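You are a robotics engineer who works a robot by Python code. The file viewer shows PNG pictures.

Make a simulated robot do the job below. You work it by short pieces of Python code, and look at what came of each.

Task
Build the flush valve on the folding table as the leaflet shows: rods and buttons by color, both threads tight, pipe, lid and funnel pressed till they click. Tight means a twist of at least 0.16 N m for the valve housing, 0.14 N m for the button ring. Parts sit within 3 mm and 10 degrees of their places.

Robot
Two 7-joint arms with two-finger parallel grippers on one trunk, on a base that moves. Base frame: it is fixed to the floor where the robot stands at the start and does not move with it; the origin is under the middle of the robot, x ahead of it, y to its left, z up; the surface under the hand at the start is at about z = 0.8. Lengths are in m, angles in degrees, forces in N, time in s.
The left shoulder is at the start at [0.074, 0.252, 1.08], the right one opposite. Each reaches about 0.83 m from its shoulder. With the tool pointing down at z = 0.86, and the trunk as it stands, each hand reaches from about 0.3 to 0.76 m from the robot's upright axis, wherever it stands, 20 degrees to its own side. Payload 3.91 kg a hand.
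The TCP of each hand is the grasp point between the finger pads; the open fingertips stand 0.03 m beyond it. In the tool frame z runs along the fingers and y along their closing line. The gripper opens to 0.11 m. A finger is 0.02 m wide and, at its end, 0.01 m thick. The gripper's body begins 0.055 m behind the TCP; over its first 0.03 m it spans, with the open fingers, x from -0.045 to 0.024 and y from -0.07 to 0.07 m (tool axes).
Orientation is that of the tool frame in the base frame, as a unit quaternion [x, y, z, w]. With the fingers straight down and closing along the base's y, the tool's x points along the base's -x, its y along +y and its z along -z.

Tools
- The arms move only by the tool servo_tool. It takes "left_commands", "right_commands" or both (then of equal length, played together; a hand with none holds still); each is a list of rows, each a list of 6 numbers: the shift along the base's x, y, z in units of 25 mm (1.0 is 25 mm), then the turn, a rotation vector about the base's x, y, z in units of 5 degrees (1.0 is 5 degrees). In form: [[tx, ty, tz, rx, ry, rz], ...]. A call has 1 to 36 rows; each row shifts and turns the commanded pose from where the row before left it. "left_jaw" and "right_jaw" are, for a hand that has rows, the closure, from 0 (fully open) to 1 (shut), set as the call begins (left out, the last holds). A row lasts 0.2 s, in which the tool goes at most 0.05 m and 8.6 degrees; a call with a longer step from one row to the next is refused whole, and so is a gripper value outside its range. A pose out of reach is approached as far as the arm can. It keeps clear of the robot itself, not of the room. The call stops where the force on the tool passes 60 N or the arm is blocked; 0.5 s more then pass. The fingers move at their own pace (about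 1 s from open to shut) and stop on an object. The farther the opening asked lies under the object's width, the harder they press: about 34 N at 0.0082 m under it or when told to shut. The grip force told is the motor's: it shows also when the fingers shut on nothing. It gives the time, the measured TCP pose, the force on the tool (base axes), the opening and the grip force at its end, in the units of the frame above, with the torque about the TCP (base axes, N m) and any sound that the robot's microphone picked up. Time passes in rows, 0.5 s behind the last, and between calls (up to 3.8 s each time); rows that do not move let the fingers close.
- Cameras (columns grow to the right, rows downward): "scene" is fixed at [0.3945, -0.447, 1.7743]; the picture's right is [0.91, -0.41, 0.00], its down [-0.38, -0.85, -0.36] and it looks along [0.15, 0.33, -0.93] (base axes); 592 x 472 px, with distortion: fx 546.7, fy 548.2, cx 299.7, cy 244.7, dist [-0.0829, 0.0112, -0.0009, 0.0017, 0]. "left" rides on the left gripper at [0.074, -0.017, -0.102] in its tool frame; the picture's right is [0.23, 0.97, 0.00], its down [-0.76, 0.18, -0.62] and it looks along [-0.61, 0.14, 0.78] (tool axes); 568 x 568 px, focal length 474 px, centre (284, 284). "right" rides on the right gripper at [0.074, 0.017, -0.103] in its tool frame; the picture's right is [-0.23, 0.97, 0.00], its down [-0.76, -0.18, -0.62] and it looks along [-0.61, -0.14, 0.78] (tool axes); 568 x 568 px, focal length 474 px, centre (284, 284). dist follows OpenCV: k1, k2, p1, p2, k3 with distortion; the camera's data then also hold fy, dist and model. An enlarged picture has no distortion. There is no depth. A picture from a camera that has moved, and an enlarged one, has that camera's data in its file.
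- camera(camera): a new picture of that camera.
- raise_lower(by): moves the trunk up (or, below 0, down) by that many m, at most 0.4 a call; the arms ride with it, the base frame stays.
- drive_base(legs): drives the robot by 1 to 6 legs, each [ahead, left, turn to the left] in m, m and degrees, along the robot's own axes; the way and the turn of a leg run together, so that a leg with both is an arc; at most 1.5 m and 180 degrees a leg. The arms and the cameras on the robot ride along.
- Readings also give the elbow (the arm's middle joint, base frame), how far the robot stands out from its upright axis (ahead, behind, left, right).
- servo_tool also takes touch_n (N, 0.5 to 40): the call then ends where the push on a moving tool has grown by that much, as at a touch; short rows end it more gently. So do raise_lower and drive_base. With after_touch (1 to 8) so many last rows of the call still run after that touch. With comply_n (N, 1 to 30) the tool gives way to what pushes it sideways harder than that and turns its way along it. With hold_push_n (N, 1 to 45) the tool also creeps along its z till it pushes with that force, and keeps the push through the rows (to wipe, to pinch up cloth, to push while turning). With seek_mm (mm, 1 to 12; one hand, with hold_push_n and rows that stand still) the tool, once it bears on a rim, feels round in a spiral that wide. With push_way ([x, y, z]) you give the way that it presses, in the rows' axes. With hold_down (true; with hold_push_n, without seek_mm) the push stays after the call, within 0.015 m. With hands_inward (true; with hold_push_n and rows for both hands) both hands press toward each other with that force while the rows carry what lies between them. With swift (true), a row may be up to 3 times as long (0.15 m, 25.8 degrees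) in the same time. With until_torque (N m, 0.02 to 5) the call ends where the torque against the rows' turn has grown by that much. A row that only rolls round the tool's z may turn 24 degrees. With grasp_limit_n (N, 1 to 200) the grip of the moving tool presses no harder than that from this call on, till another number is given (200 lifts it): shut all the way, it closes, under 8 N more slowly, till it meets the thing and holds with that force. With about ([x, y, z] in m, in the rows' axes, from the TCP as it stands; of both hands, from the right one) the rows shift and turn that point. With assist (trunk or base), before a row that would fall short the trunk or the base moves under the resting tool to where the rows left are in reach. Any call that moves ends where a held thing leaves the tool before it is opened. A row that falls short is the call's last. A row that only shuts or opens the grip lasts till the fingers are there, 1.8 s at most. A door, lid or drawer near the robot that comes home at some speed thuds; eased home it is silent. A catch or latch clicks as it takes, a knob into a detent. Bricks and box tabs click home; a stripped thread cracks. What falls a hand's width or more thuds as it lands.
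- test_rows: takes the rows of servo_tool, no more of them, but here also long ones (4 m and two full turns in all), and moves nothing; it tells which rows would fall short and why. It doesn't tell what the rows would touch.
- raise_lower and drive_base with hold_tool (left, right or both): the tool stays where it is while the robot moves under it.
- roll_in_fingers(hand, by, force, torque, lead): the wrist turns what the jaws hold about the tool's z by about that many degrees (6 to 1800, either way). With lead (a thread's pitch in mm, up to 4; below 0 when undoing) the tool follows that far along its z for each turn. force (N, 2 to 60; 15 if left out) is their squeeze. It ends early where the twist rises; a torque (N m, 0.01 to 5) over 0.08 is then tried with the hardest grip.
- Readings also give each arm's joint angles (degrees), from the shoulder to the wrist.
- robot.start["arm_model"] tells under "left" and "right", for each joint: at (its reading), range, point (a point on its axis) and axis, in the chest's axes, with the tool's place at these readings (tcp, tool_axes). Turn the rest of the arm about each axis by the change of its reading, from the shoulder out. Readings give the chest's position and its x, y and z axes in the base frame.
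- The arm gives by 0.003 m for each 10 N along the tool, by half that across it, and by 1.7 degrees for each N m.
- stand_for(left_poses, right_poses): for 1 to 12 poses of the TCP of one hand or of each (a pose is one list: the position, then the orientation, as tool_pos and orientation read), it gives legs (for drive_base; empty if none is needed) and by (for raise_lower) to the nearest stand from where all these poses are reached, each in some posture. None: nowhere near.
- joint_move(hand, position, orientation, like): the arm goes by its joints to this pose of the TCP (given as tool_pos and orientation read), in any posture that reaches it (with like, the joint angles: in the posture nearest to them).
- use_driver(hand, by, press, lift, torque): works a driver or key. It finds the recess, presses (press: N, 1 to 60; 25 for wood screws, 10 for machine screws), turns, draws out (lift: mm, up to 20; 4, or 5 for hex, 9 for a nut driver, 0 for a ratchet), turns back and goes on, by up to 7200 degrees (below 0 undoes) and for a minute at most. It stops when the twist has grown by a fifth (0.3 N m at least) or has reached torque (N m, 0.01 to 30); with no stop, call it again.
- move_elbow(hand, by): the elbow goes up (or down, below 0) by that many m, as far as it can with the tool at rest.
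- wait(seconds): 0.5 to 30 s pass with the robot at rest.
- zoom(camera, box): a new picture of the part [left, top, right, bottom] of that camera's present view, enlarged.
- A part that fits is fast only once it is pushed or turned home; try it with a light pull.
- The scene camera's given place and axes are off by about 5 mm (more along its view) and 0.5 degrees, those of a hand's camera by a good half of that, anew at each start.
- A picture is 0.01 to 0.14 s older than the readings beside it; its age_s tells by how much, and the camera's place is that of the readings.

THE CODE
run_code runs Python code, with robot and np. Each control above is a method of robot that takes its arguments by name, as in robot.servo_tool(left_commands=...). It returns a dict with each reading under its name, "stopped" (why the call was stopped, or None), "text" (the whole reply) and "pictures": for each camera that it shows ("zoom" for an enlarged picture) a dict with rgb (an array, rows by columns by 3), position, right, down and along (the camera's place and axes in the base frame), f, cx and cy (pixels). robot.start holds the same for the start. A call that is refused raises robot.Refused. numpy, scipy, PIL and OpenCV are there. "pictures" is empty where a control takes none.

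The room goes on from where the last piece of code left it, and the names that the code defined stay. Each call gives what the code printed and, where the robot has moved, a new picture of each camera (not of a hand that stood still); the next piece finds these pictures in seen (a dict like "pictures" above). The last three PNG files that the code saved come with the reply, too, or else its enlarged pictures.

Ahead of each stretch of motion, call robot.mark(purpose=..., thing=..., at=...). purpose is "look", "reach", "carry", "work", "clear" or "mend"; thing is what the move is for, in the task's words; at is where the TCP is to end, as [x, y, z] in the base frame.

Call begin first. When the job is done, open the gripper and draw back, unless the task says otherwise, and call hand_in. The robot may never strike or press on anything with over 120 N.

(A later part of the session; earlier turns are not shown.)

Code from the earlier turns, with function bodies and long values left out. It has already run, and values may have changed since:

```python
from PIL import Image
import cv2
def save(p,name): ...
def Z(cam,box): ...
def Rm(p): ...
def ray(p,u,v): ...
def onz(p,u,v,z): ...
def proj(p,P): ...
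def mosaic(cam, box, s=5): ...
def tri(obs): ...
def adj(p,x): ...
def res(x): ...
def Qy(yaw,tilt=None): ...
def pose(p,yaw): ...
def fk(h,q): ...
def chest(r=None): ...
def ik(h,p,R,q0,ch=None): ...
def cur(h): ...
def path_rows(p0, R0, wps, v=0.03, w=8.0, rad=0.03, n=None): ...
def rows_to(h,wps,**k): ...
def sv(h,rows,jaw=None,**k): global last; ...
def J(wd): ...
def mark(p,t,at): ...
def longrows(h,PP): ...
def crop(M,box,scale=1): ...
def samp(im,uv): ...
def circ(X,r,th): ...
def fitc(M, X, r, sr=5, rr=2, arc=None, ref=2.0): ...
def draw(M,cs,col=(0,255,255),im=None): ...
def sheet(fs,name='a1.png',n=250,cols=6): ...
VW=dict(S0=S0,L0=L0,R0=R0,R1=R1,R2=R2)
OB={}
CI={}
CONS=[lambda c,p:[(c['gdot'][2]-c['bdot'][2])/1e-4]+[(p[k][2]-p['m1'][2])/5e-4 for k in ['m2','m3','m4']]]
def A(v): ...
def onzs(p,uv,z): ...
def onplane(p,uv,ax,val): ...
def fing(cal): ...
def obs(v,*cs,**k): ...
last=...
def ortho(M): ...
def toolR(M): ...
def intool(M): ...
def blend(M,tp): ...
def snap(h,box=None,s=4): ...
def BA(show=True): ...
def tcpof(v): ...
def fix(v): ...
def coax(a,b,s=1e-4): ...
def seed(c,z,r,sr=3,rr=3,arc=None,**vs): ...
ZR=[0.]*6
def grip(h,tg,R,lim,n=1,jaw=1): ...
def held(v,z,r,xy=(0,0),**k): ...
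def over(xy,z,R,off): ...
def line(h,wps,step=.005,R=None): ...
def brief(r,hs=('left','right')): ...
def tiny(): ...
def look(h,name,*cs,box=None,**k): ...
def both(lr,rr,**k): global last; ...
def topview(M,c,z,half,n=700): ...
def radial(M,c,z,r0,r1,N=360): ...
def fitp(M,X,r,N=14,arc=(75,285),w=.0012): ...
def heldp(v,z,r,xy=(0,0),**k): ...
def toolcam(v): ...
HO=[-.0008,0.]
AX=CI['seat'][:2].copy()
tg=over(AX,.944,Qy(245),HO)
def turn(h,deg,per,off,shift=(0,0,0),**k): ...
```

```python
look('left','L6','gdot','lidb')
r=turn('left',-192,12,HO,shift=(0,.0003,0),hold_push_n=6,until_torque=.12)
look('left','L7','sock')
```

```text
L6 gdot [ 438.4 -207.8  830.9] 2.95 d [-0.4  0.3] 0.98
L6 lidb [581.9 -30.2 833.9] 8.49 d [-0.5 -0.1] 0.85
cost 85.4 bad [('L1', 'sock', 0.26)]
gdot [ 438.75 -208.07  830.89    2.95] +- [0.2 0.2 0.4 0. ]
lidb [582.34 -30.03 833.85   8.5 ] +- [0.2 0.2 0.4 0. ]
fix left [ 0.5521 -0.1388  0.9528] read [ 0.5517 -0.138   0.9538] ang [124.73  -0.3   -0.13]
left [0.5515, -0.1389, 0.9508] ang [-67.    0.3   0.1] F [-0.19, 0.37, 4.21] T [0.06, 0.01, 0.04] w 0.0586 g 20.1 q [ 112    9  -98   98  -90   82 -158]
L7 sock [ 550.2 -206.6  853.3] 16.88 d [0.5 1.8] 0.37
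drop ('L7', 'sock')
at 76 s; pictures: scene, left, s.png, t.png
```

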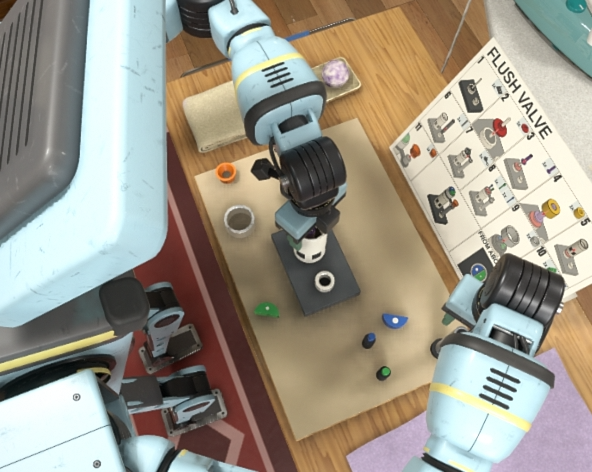

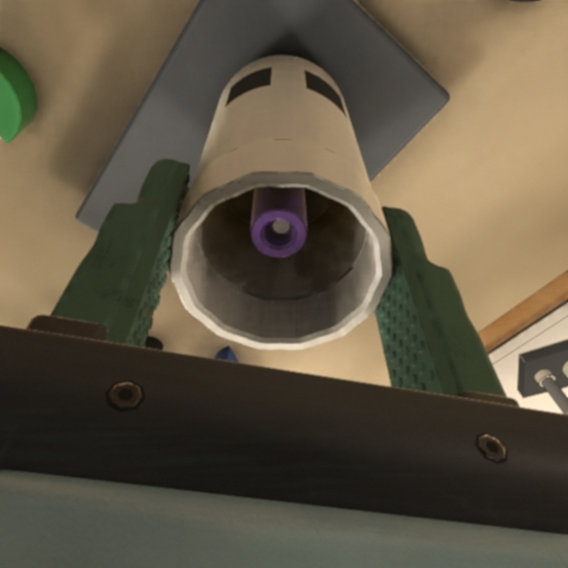

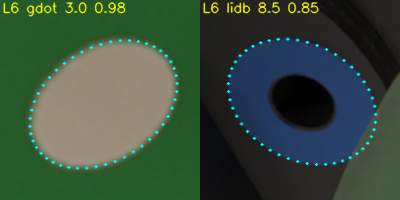

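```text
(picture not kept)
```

```python
mark('work','valve housing',np.r_[AX,.948])
sv('left',[ZR],jaw=J(.070))
p,R=cur('left');n=14
rows=[[0,0,.0012/.025/n,0,0,308.57/n/5]]*n
sv('left',rows+[ZR])
VW['L8']=snap('left');obs('L8','gdot',sr=10,rr=1);OB.pop(('L8','gdot'))
T=toolcam('L8');im=topview(T,[0,0],.0001,.035,840)
for rad in (29,25.5): cv2.circle(im,(420,420),int(rad*12),(0,255,255),1)
Image.fromarray(im).resize((560,560)).save('s.png')
h1=heldp('L8',.0001,.029,arc=(90,270),w=.0015)
```

```text
left [0.5515, -0.1389, 0.9509] ang [-67.    0.3  -0. ] F [0.02, -0.26, -0.09] T [0.02, 0.02, 0.02] w 0.0697 g 0.0 q [ 112    9  -98   98  -90   82 -158]
left [0.5514, -0.1386, 0.9501] ang [-118.4   -0.2    0. ] F [-0.2, 0.8, -1.3] T [-0.02, -0.02, -0.02] w 0.0697 g 0.0 q [110   9 -96  98 -93  84 151]
L8 gdot [ 440.2 -206.8  830.9] 2.76 d [1.4 1.3] 0.44
heldp [-1.24 -0.57  0.1 ] r 28.47 by radius [-2.64 -0.27  1.98] 0.54
at 81 s; pictures: scene, left, s.png
```

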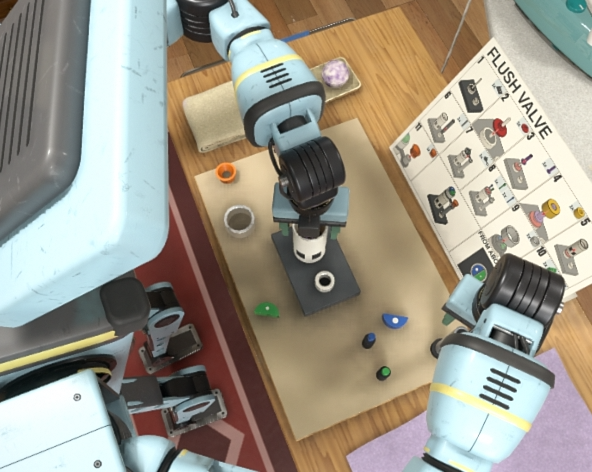

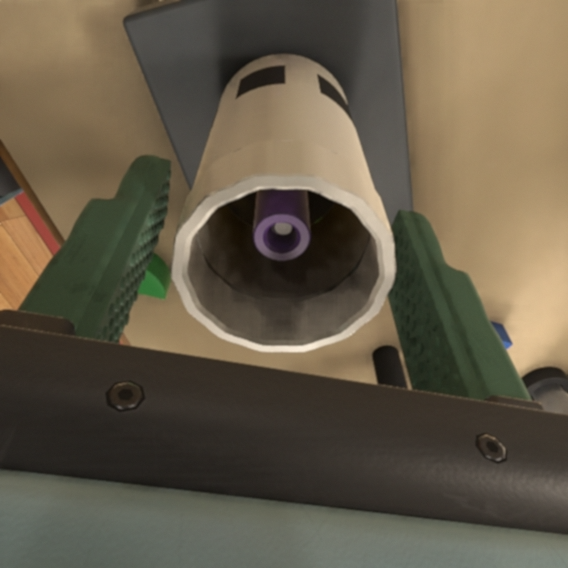

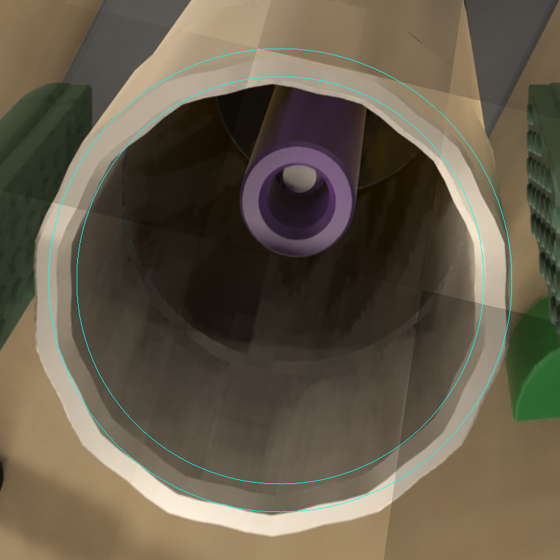

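```python
p,R=cur('left');d=R.apply([0,.0005,0])
sv('left',[[float(d[0]/.025),float(d[1]/.025),0,0,0,0],ZR,ZR],jaw=1,grasp_limit_n=12)
HO=[-.0003,0]
r=turn('left',-198,6,HO,hold_push_n=5,until_torque=.12)
save(Z('scene',[265,205,368,320]),'s.png')
```

```text
left [0.5515, -0.1383, 0.9499] ang [-118.4   -0.2    0. ] F [0.27, -0.09, 0.05] T [0.0, 0.02, -0.03] w 0.0593 g 10.0 q [110   9 -96  98 -93  84 151]
left [0.5517, -0.1384, 0.9482] ang [43.7 -0.1 -0. ] F [-0.32, 0.43, 4.97] T [0.0, 0.05, 0.0] w 0.0593 g 9.5 q [110   9 -96  98 -92  83 -47]
at 89 s; pictures: scene, left, s.png
```

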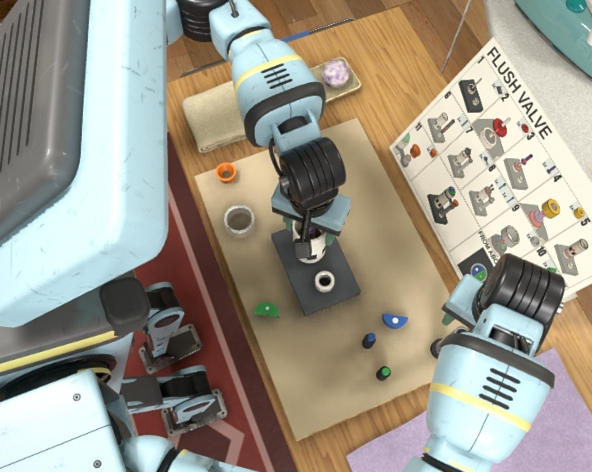

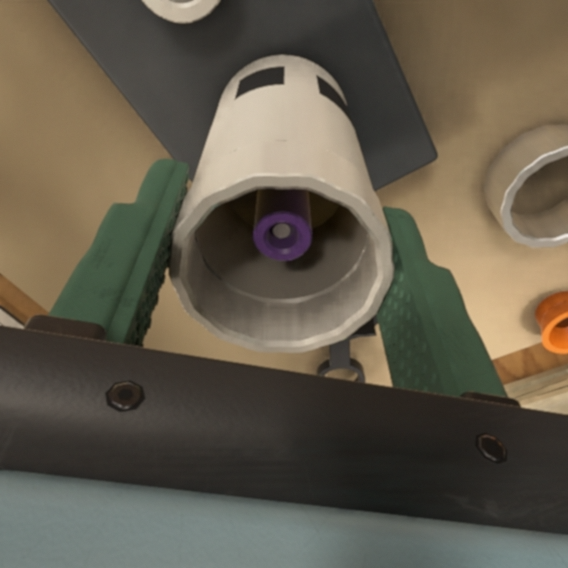

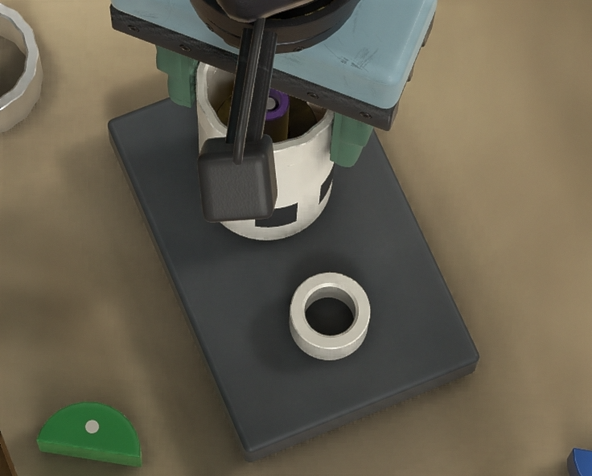

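```python
VW['L9']=snap('left')
r=turn('left',-114,6,HO,hold_push_n=5,until_torque=.12)
save(Z('scene',[265,205,368,320]),'s.png')
```

```text
left [0.5517, -0.1386, 0.9467] ang [-70.4   0.1   0.1] F [-0.9, 0.24, 4.42] T [0.03, 0.13, 0.02] w 0.0593 g 9.0 q [ 110    9  -97   98  -92   83 -162]
at 94 s; pictures: scene, left, s.png
```

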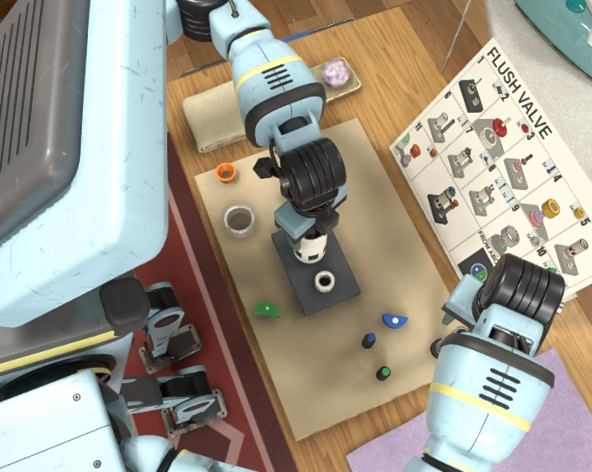

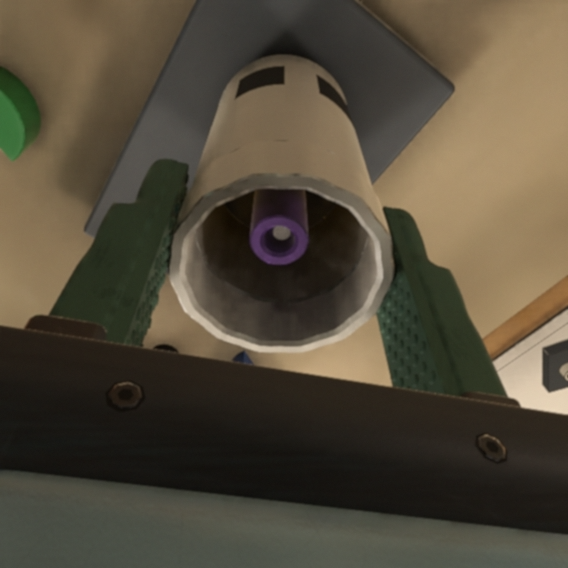

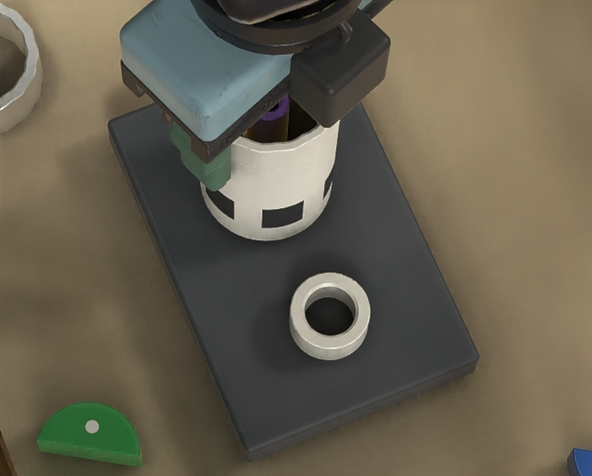

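```python
mark('work','valve housing',np.r_[AX,.945])
sv('left',[ZR],jaw=J(.070))
p,R=cur('left');n=14;ab=R.apply([HO[0],0,0])
sv('left',[[0,0,.001/.025/n,0,0,310/n/5]]*n+[ZR],about=[float(a) for a in ab])
sv('left',[ZR]*2,jaw=1,grasp_limit_n=12)
r=turn('left',-198,6,HO,hold_push_n=5,until_torque=.12)
save(Z('scene',[265,205,368,320]),'s.png')
```

```text
left [0.5517, -0.1385, 0.9468] ang [-70.4   0.1   0.1] F [0.06, -0.29, -0.14] T [0.03, -0.04, 0.04] w 0.0705 g 0.0 q [ 111    9  -97   98  -92   83 -161]
left [0.5513, -0.1394, 0.9452] ang [-120.2    0.1   -0.1] F [-0.3, -0.6, 0.8] T [0.01, 0.0, 0.0] w 0.0705 g 0.0 q [104   9 -90  98 -98  90 148]
left [0.5516, -0.1397, 0.9451] ang [-120.5    0.    -0.3] F [0.13, -0.22, -0.01] T [0.01, 0.02, -0.02] w 0.0591 g 9.9 q [104   9 -90  98 -98  90 148]
left [0.5515, -0.1386, 0.9442] ang [41.5  0.   0.3] F [0.15, -0.36, 4.32] T [-0.02, 0.06, 0.02] w 0.0591 g 9.7 q [108   9 -94  98 -94  85 -50]
at 107 s; pictures: scene, left, s.png
```

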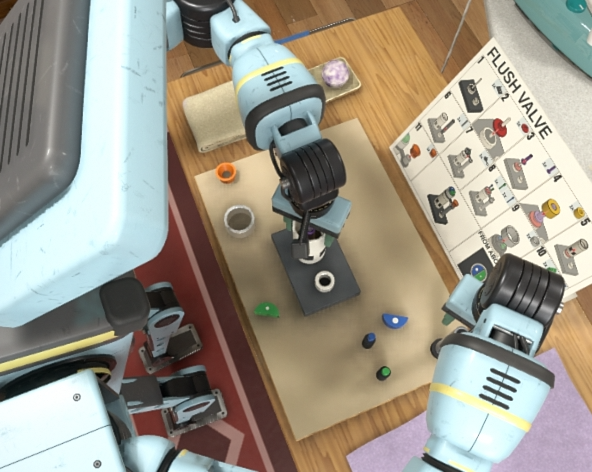

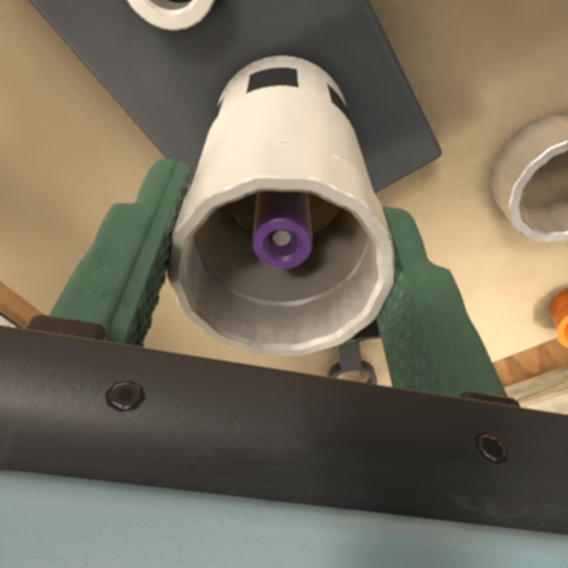

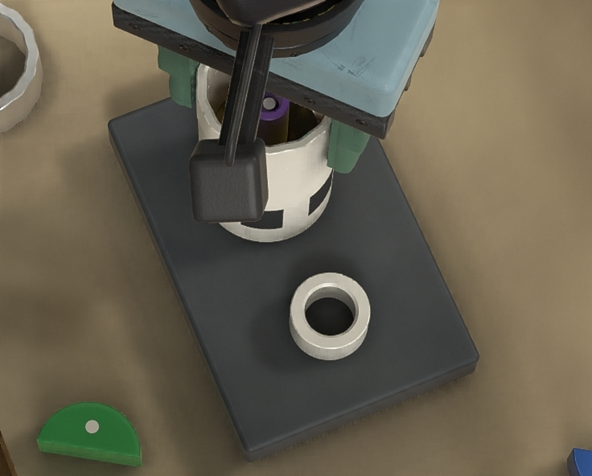

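```python
r=turn('left',-115,5,HO,hold_push_n=5,until_torque=.12)
save(Z('scene',[265,205,368,320]),'s.png')
```

```text
left [0.553, -0.138, 0.9435] ang [-73.5  -0.1  -0.1] F [2.11, -0.37, 4.83] T [-0.01, 0.03, 0.02] w 0.0592 g 10.0 q [ 109    9  -96   98  -94   84 -164]
at 112 s; pictures: scene, left, s.png
```

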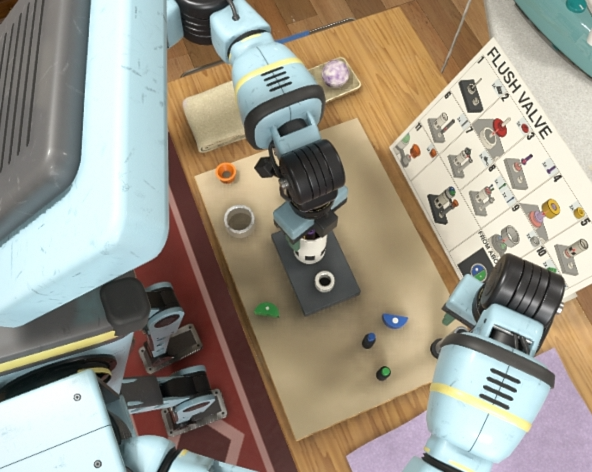

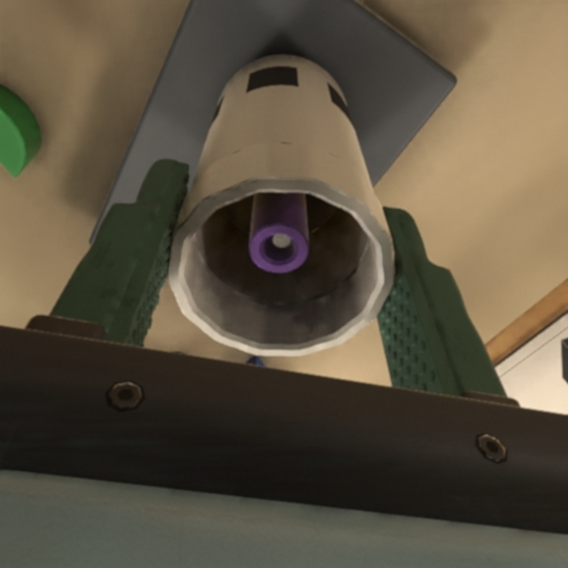

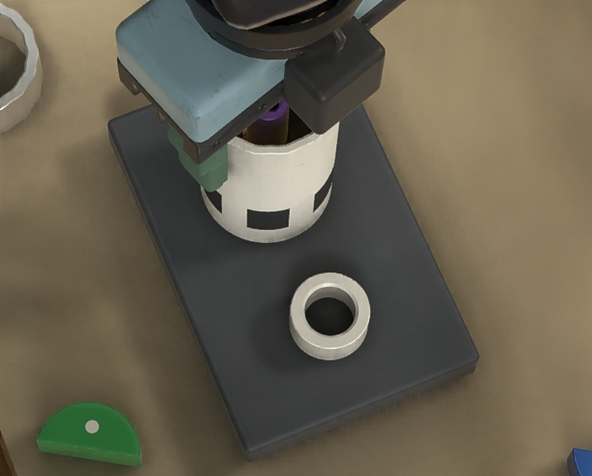

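```python
mark('work','valve housing',np.r_[AX,.944])
sv('left',[ZR],jaw=J(.070))
p,R=cur('left');n=14;ab=R.apply([HO[0],0,0])
sv('left',[[0,0,.003/.025/n,0,0,308.6/n/5]]*n+[ZR],about=[float(a) for a in ab])
sv('left',[ZR]*2,jaw=1,grasp_limit_n=14)
r=turn('left',-170,5,HO,hold_push_n=6,until_torque=.12)
save(Z('scene',[265,205,368,320]),'s.png')
```

```text
left [0.5531, -0.138, 0.9436] ang [-73.5  -0.1  -0.1] F [0.1, 0.14, 0.01] T [0.02, 0.0, 0.01] w 0.0703 g 0.1 q [ 109    9  -96   98  -93   84 -164]
left [0.5508, -0.1379, 0.9443] ang [-124.8    0.1   -0.1] F [0.7, 0.6, 0.1] T [0.03, -0.01, -0.05] w 0.0703 g 0.1 q [ 100    9  -86   98 -101   94  143]
left [0.5513, -0.1378, 0.9442] ang [-124.8    0.     0. ] F [-0.51, 0.41, 0.0] T [-0.01, -0.01, 0.0] w 0.0584 g 13.3 q [ 100    9  -86   98 -101   94  143]
left [0.5514, -0.139, 0.9424] ang [111.4   0.1   0.1] F [-1.1, -0.7, 0.8] T [-0.02, 0.02, -0.14] w 0.0584 g 13.2 q [104   9 -91  98 -97  89  20]
  stopped: stopped in row 26 (left hand): the torque grew by the amount asked; the commanded pose is now the measured one []
at 123 s; pictures: scene, left, s.png
```

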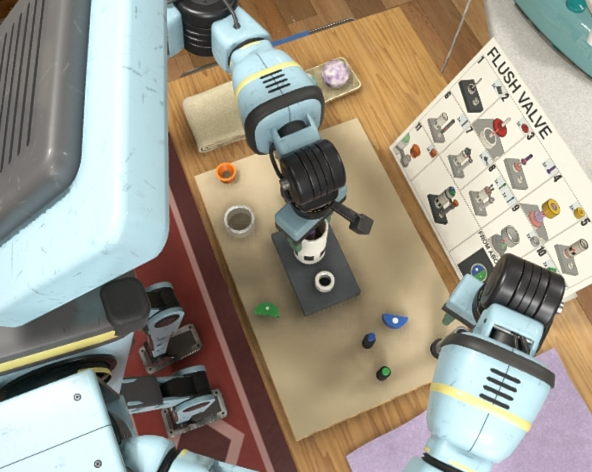

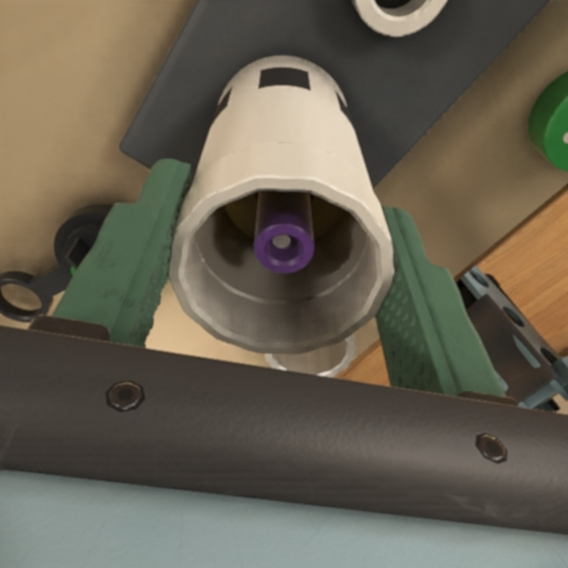

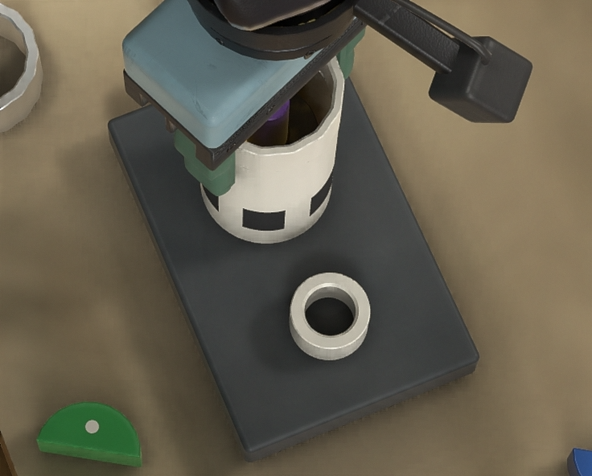

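```python
for i in range(6):
    r=turn('left',-2,.5,HO,hold_push_n=6,until_torque=.3-r['left_torque'][2] if r['left_torque'][2]<.2 else .1)
    if r['stopped'] or r['left_torque'][2]>.24: break
save(Z('scene',[265,205,368,320]),'s.png')
```

```text
left [0.5514, -0.139, 0.9424] ang [110.   0.   0.] F [-0.45, 0.84, 5.42] T [-0.02, 0.06, 0.15] w 0.0584 g 13.5 q [104   9 -91  98 -97  89  19]
left [0.5514, -0.139, 0.9424] ang [108.2   0.    0. ] F [-0.78, 0.81, 5.8] T [0.06, 0.03, 0.16] w 0.0584 g 12.7 q [104   9 -91  98 -97  89  17]
left [0.5514, -0.139, 0.9424] ang [106.   0.   0.] F [-0.69, 0.61, 6.35] T [0.05, 0.06, 0.18] w 0.0584 g 13.1 q [105   9 -91  98 -97  89  14]
left [0.5513, -0.139, 0.9424] ang [104.2   0.   -0.2] F [-1.02, 0.65, 5.91] T [0.02, 0.07, 0.21] w 0.0584 g 13.4 q [105   9 -91  98 -97  89  13]
left [0.5513, -0.139, 0.9424] ang [102.1  -0.    0.2] F [-1.15, 0.84, 6.09] T [0.04, 0.07, 0.25] w 0.0584 g 13.6 q [105   9 -91  98 -97  89  11]
at 130 s; pictures: scene, left, s.png
```

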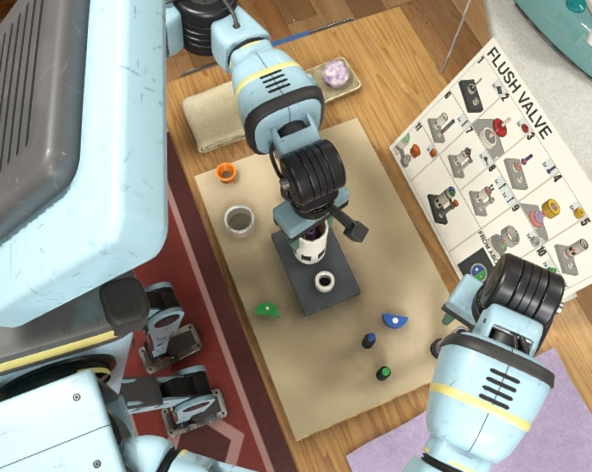

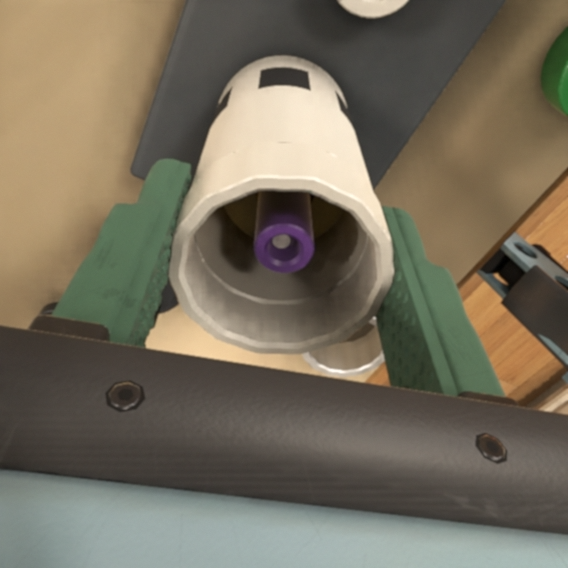

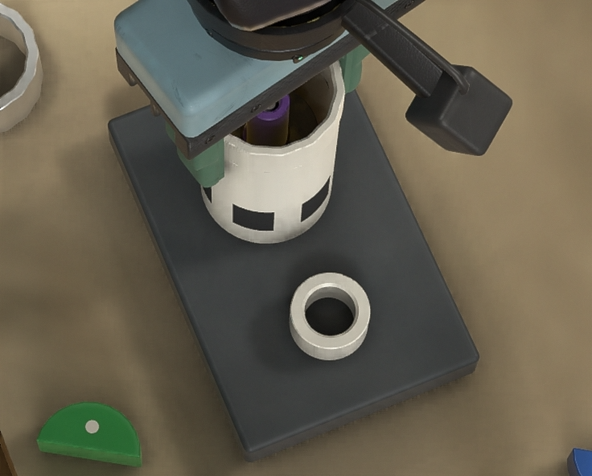

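```python
VW['R13']=snap('right');obs('R13','pipe','bdot',sr=20,rr=2)
seed('lidr',.827,.016,sr=5,rr=4,arc=(70,290),L0=(1039,801));obs('S0','lidr',sr=4,rr=2,arc=(70,290));obs('R5','lidr',sr=10,rr=4,arc=(80,280));obs('R8','lidr',sr=10,rr=4,arc=(80,280))
BA(['lidr','lidb','pipe']);fix('R13')
d=CI['lidr'][:2]-CI['lidb'][:2];LA=np.degrees(np.arctan2(d[1],d[0]));u=d/np.linalg.norm(d)
g=onz(A('L3'),810,1229,CI['lidb'][2]);LC=(g[:2]+CI['lidb'][:2])/2
d2=CI['sock'][:2]-CI['seat'][:2];SA=np.degrees(np.arctan2(d2[1],d2[0]))
print(LA,np.linalg.norm(d),g,LC,np.linalg.norm(CI['lidr'][:2]-LC),SA,np.linalg.norm(d2))
p,_=cur('left');mark('clear','valve housing',[p[0],p[1],.99])
sv('left',[ZR],jaw=J(.072))
lr=rows_to('left',[([p[0],p[1],1.0],None),(np.r_[LC,.99],Qy(LA+90)),(np.r_[LC,.93],None)],rad=.025)
tg=np.r_[CI['pipe'][:2],.950]
rr=rows_to('right',[(tg+[0,0,.03],Qy(30)),(tg,None)],n=len(lr));mark('reach','pipe',tg)
if both(lr,rr,right_jaw=J(.04)):
    look('left','L10','lidb');save(crop(VW['L10'],[500,200,1800,1100]),'s.png')
```

```text
R13 pipe [ 689.7 -398.   949.3] 8.49 d [ 0.3 -0.9] 1.0
R13 bdot [ 635.6 -320.9  830.9] 5.07 d [ 0.2 -0.7] 1.0
S0 lidr [620.   43.2 827. ] 17.49 d [ 0.1 -0. ] 0.97
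R5 lidr [619.6  43.  827. ] 17.42 d [-0.3 -0.2] 1.0
R8 lidr [620.1  43.4 827. ] 17.47 d [0.2 0.2] 1.0
cost 92.4 bad [('L1', 'sock', 0.26)]
pipe [ 689.45 -397.21  949.17    8.46] +- [0.4 0.3 0.4 0. ]
lidb [582.4  -30.04 833.76   8.5 ] +- [0.2 0.2 0.4 0. ]
lidr [620.03  43.22 826.92  17.47] +- [0.3 0.3 0.5 0. ]
fix right [ 0.6889 -0.3987  1.0014] read [ 0.6883 -0.3998  1.0022] ang [29.99 -0.03  0.07]
62.810913702903804 0.08235594694561736 [ 0.594  -0.0078  0.8338] [ 0.5882 -0.0189] 0.06984703979741819 -91.61565537797202 0.06998679340682415
left [0.5514, -0.1389, 0.9425] ang [102.1  -0.1   0.1] F [-0.3, -0.51, -0.15] T [-0.03, 0.01, 0.02] w 0.0722 g 0.0 q [105   9 -91  98 -97  89  11]
left [0.5887, -0.0171, 0.9286] ang [152.2  -0.1   0. ] F [0.1, 0.0, -0.1] T [-0.01, 0.01, -0.01] w 0.0722 g 0.1 q [ 102   28  -89  104 -100   88   49]
right [0.6894, -0.3964, 0.9484] ang [30.  -0.   0.1] F [-0.2, -0.2, -0.4] T [-0.02, -0.01, -0.04] w 0.0396 g 0.0 q [ 99  44 -78  86  81 -92  10]
L10 lidb [581.2 -29.4 833.8] 8.51 d [-1.2  0.7] 1.0
cost 94.4 bad [('L1', 'sock', 0.26)]
lidb [582.27 -29.99 833.87   8.5 ] +- [0.2 0.2 0.4 0. ]
fix left [ 0.5892 -0.0178  0.9289] read [ 0.5887 -0.0171  0.9286] ang [152.41  -0.02  -0.05]
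at 134 s; pictures: scene, right, left, s.png
```

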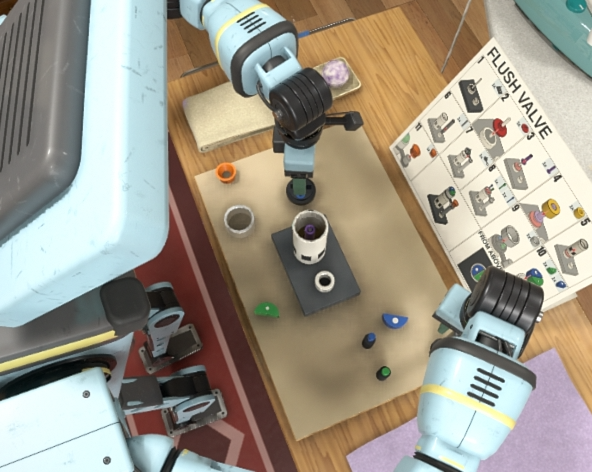

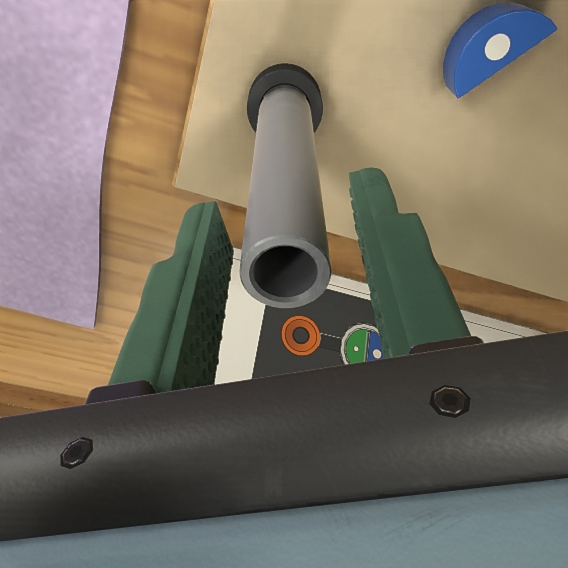

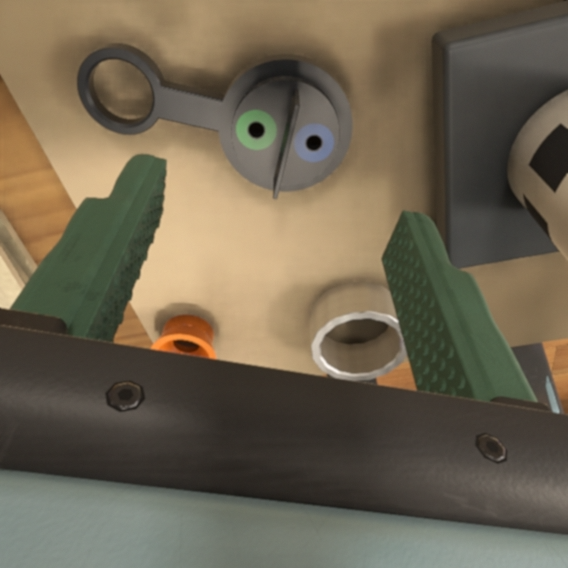

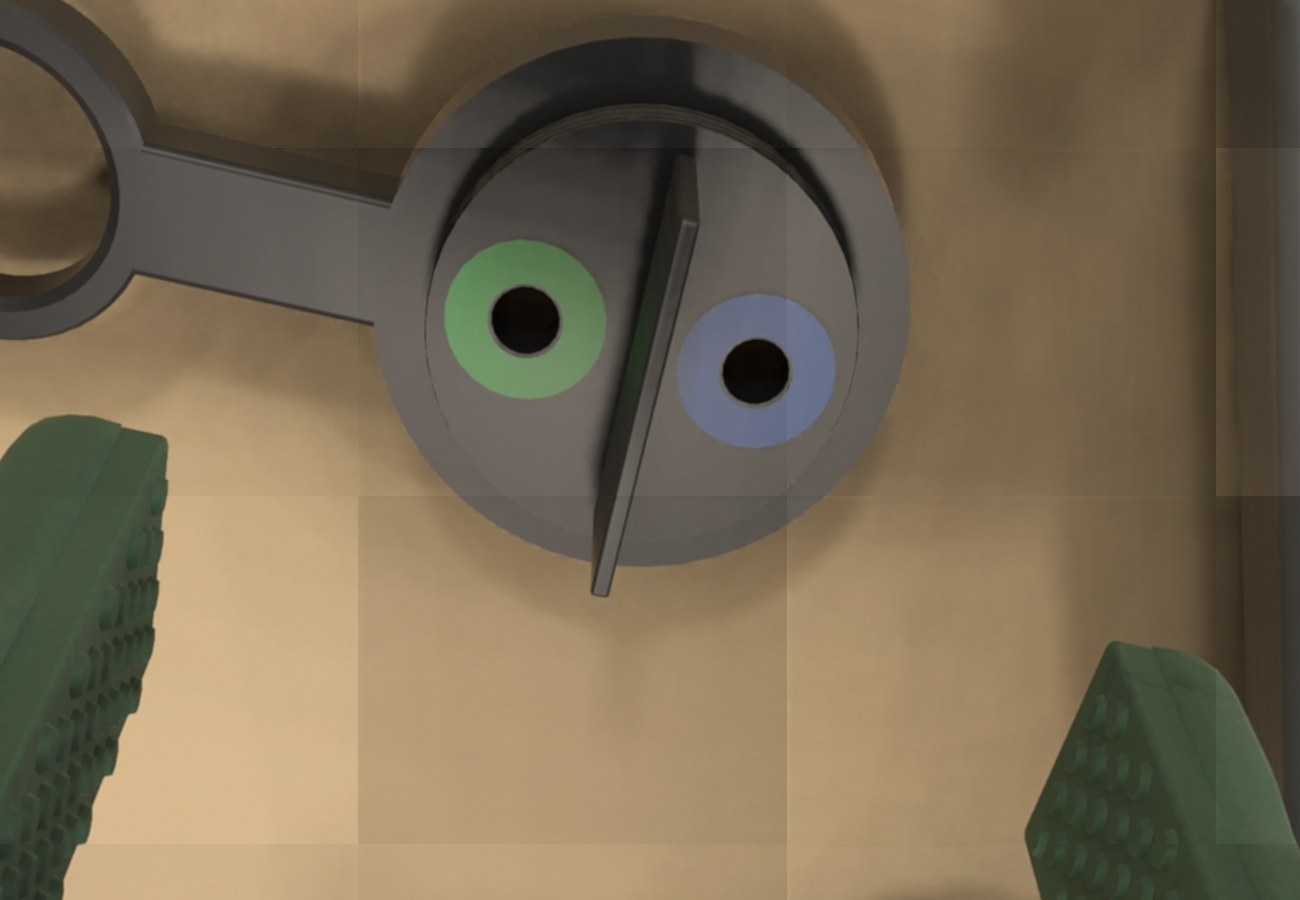

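```python
look('right','R14','pipe','bdot',sr=24)
f=fitc(A('R14'),np.r_[CI['pipe'][:2],.8115],.018,sr=14,rr=8,arc=(-70,70));print('holder',f['X'],f['r'],f['frac'])
tg=np.r_[CI['pipe'][:2],.949];mark('reach','pipe',tg)
sv('right',rows_to('right',[(tg,None)],n=1)+[ZR]*2,jaw=1,grasp_limit_n=200)
if .02<last['right_gripper_width']<.025:
    SK=CI['sock'][:2].copy();mark('carry','pipe',np.r_[SK,.975])
    sv('right',rows_to('right',[(tg+[0,0,.07],None),(np.r_[SK+[.06,-.06],1.025],Qy(42)),(np.r_[SK,1.015],Qy(50)),(np.r_[SK,1.003],None)],rad=.03,v=.025))
    look('right','R15',('sock',dict(arc=(-70,70),rr=0)));save(crop(VW['R15'],[850,0,1450,500],1.5),'a1.png')
    S15=mosaic('scene',[285,225,383,303],6);save(S15,'a2.png')
```

```text
R14 pipe [ 689.6 -397.4  949.3] 8.46 d [ 0.2 -0.3] 1.0
R14 bdot [ 635.6 -320.4  830.9] 5.06 d [ 0.2 -0.1] 1.0
cost 95.0 bad [('L1', 'sock', 0.26)]
bdot [ 635.37 -320.3   830.92    5.07] +- [0.3 0.2 0.4 0. ]
pipe [ 689.48 -397.17  949.18    8.46] +- [0.3 0.3 0.4 0. ]
fix right [ 0.6896 -0.3962  0.9485] read [ 0.6894 -0.3964  0.9484] ang [30.03  0.06  0.11]
holder [ 0.6891 -0.3972  0.8115] 0.017932753841137034 0.9787234042553191
right [0.6898, -0.3971, 0.9482] ang [30.  -0.   0.1] F [0.43, -0.27, 0.09] T [-0.01, -0.03, -0.01] w 0.0229 g 33.6 q [ 99  44 -78  86  81 -92  10]
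right [0.5507, -0.2084, 1.0031] ang [49.8  0.1  0. ] F [-0.4, 0.4, -1.5] T [0.0, 0.0, 0.0] w 0.0229 g 34.8 q [ 103   31  -78  114   86 -100   33]
R15 sock [ 549.1 -208.2  853.3] 16.99 d [-0.5  0.2] 0.91
cost 95.5 bad [('L1', 'sock', 0.26)]
sock [ 549.58 -208.4   853.32   17.01] +- [0.2 0.2 0.3 0. ]
fix right [ 0.5507 -0.2087  1.004 ] read [ 0.5507 -0.2084  1.0031] ang [49.75  0.2   0.03]
at 138 s; pictures: scene, right, s.png, a1.png, a2.png
```

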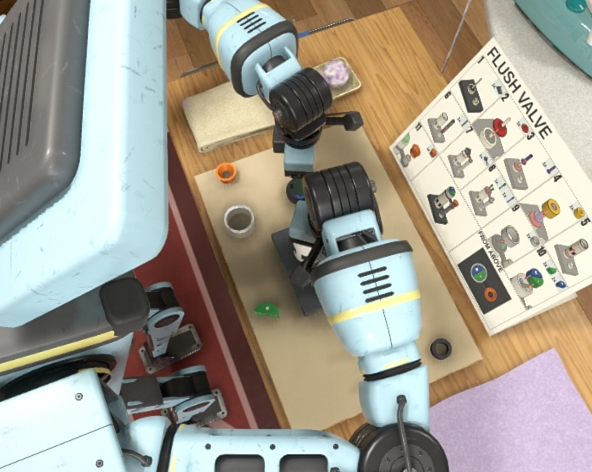

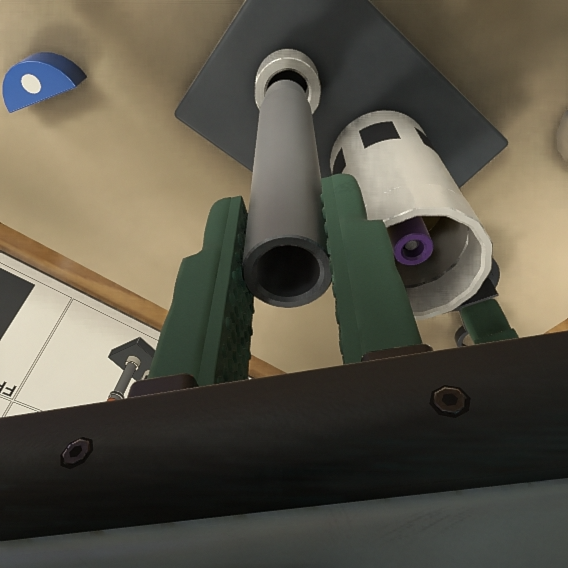

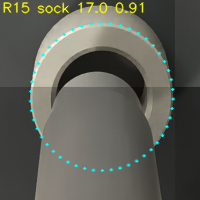

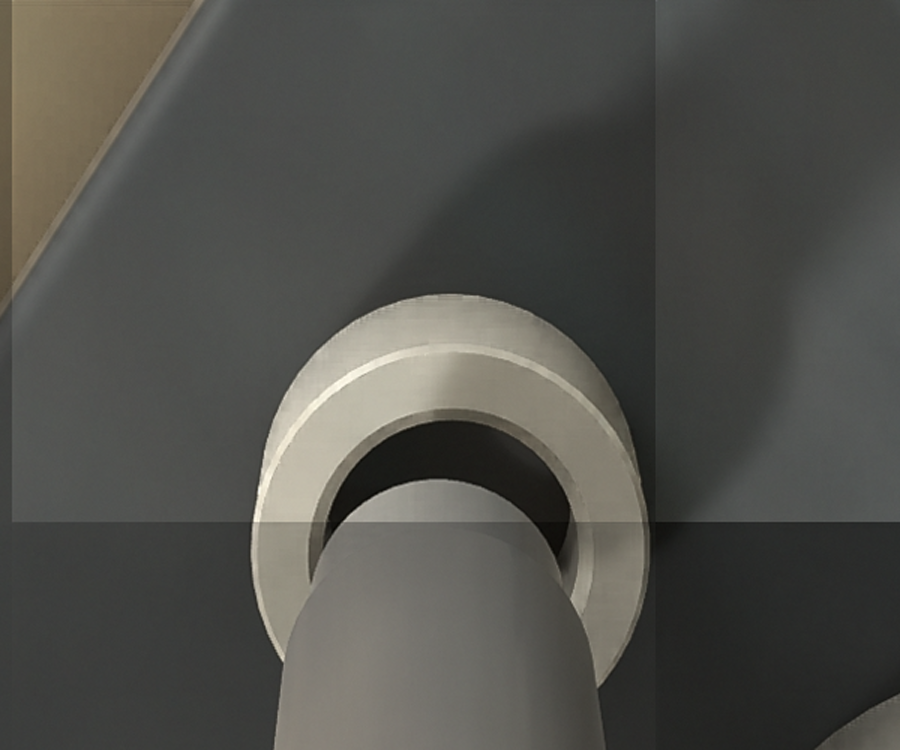

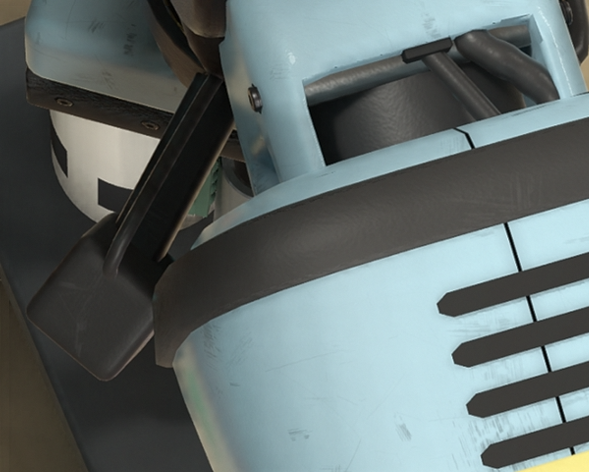

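```python
h1=held('R15',-.0005,.00846,sr=20,rr=3);h2=held('R15',.1365,.010,sr=8,rr=4,arc=(-65,65));sheet(dict(a=h1,b=h2),'s.png',n=250)
PO=h2['T'][:2]
if np.linalg.norm(PO-h1['T'][:2])<.0015:
    tg=over(CI['sock'][:2],.970,Qy(50),PO);print(tg)
    r=sv('right',line('right',[np.r_[tg[:2],.998],tg],step=.003,R=Qy(50))+[ZR]*2,touch_n=7)
```

```text
held: at given z [ 0.42 -0.21 -0.5 ] r 8.5 by radius [ 0.72 -0.14 -0.91] 0.9
held: at given z [  0.99  -0.54 136.5 ] r 10.46 by radius [  4.23   0.19 125.99] 1.0
[ 0.5498 -0.2073  0.97  ]
right [0.5506, -0.2074, 0.9744] ang [50.3  0.1  0.2] F [0.7, 0.1, 0.5] T [-0.05, -0.02, 0.01] w 0.023 g 33.9 q [100  31 -80 114  82 -98  32]
  stopped: stopped in row 14 (right hand): the force on the tool changed by as much as was asked; the commanded pose now lies on the row's line, as far along as the tool got ['heard: snap']
at 142 s; pictures: scene, right, s.png
```

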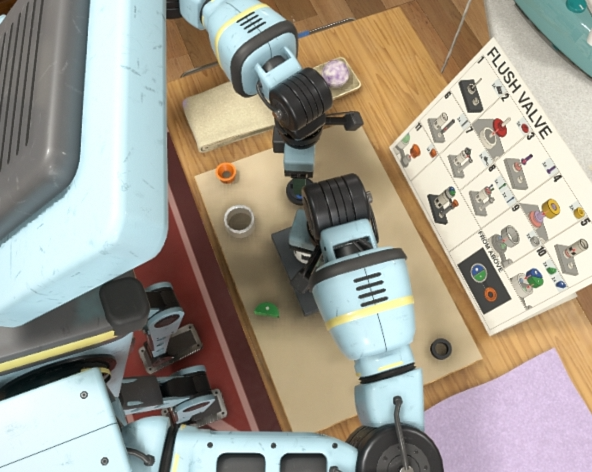

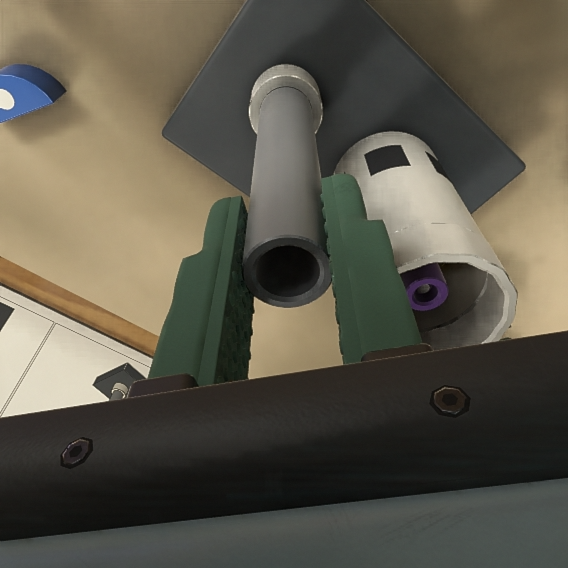

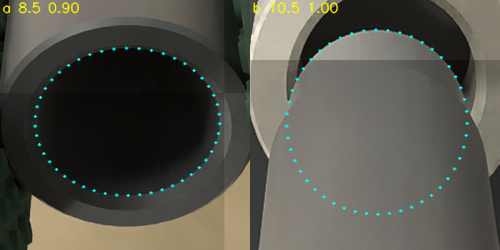

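```python
def dz(h,d,n=2,**k): return sv(h,[[0,0,d/.025/n,0,0,0]]*n+[ZR]*2,**k)
p,_=cur('right');mark('work','pipe',p)
dz('right',-.004);dz('right',.0057)
```

```text
right [0.5506, -0.2074, 0.9744] ang [50.3  0.1  0.2] F [-0.14, -0.9, 9.61] T [-0.06, 0.07, 0.02] w 0.023 g 33.6 q [100  31 -80 114  82 -98  32]
right [0.5507, -0.2075, 0.9744] ang [50.3  0.1  0.2] F [0.18, -0.11, -2.21] T [0.0, 0.0, -0.01] w 0.023 g 34.2 q [100  31 -80 114  82 -98  32]
at 143 s; pictures: scene
```

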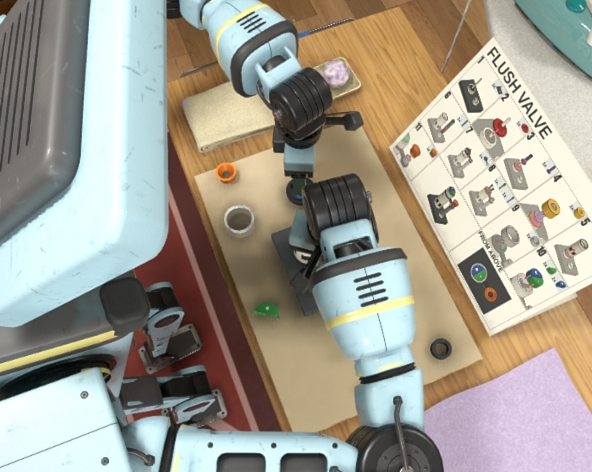

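```python
seed('lidg',CI['lidb'][2],.0085,L10=(1025.5,519),sr=4);obs('L10','lidr',sr=8,rr=3,arc=(110,250));CONS.append(lambda c,p:[(c['lidg'][2]-c['lidb'][2])/5e-5])
BA(['lidg','lidb','lidr']);fix('L10');LC=(CI['lidg'][:2]+CI['lidb'][:2])/2
f=fitc(A('L10'),np.r_[LC,.8275],.029,sr=8,rr=10,arc=[(-60,60),(120,240)]);print('flange',f['X'],f['r'],f['frac'])
for z in (.850,.852,.854,.856): print(z,(onz(A('L10'),1190,421,z)+onz(A('L10'),1100,795,z))[:2]/2-LC)
p,_=cur('right');mark('clear','pipe',[p[0],p[1],1.02])
sv('right',[ZR],jaw=J(.034))
G=CI['grod'][:2]+[0,-.002]
rr=rows_to('right',[([p[0],p[1],1.03],None),(np.r_[G,1.0],Qy(88.4)),(np.r_[G,.92],None)],rad=.025)
tg=np.r_[LC,.8665];lr=rows_to('left',[(tg+[0,0,.03],Qy(LA+90)),(tg,None)],n=len(rr));mark('reach','lid',tg)
if both(lr,rr,left_jaw=J(.018)):
    look('left','L11',('lidr',dict(arc=(110,250))),sr=20,rr=0);print(LC)
```

```text
L10 lidr [620.1  43.5 827. ] 17.54 d [0.2 0.2] 1.0
cost 96.7 bad [('L1', 'sock', 0.26)]
lidb [582.28 -30.01 833.93   8.5 ] +- [0.2 0.2 0.4 0. ]
lidr [619.97  43.33 826.96  17.47] +- [0.3 0.3 0.4 0. ]
lidg [593.72  -7.79 833.93   8.47] +- [0.2 0.2 0.4 0. ]
fix left [ 0.589  -0.0178  0.9284] read [ 0.5887 -0.0171  0.9286] ang [152.41  -0.02  -0.05]
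flange [ 0.588  -0.0189  0.8275] 0.028997487361647586 0.9512195121951219
0.85 [-0.0011  0.0003]
0.852 [-0.0002  0.0001]
0.854 [ 0.0006 -0.0001]
0.856 [ 0.0015 -0.0004]
right [0.5496, -0.2062, 0.975] ang [50.3  0.1  0.2] F [-0.12, 0.03, -1.37] T [0.0, 0.03, 0.01] w 0.0337 g 0.0 q [100  31 -80 114  82 -98  32]
left [0.5868, -0.0204, 0.8656] ang [152.7   0.1  -0. ] F [-0.7, 0.5, -0.5] T [-0.01, -0.04, 0.01] w 0.0204 g 0.1 q [  96   27  -93  101 -106   83   48]
right [0.575, -0.3982, 0.9211] ang [88.4  0.4 -0.1] F [-0.1, 0.6, -0.2] T [-0.02, 0.01, 0.0] w 0.0337 g 0.2 q [ 93  59 -81 114  79 -88 -34]
L11 lidr [619.   43.4 827. ] 17.15 d [-1.   0.1] 0.68
cost 98.4 bad [('L1', 'sock', 0.26)]
lidr [619.87  43.29 827.04  17.46] +- [0.2 0.3 0.4 0. ]
fix left [ 0.5873 -0.0205  0.866 ] read [ 0.5868 -0.0204  0.8656] ang [152.66   0.18  -0.05]
[ 0.588  -0.0189]
at 147 s; pictures: scene, right, left, s.png
```

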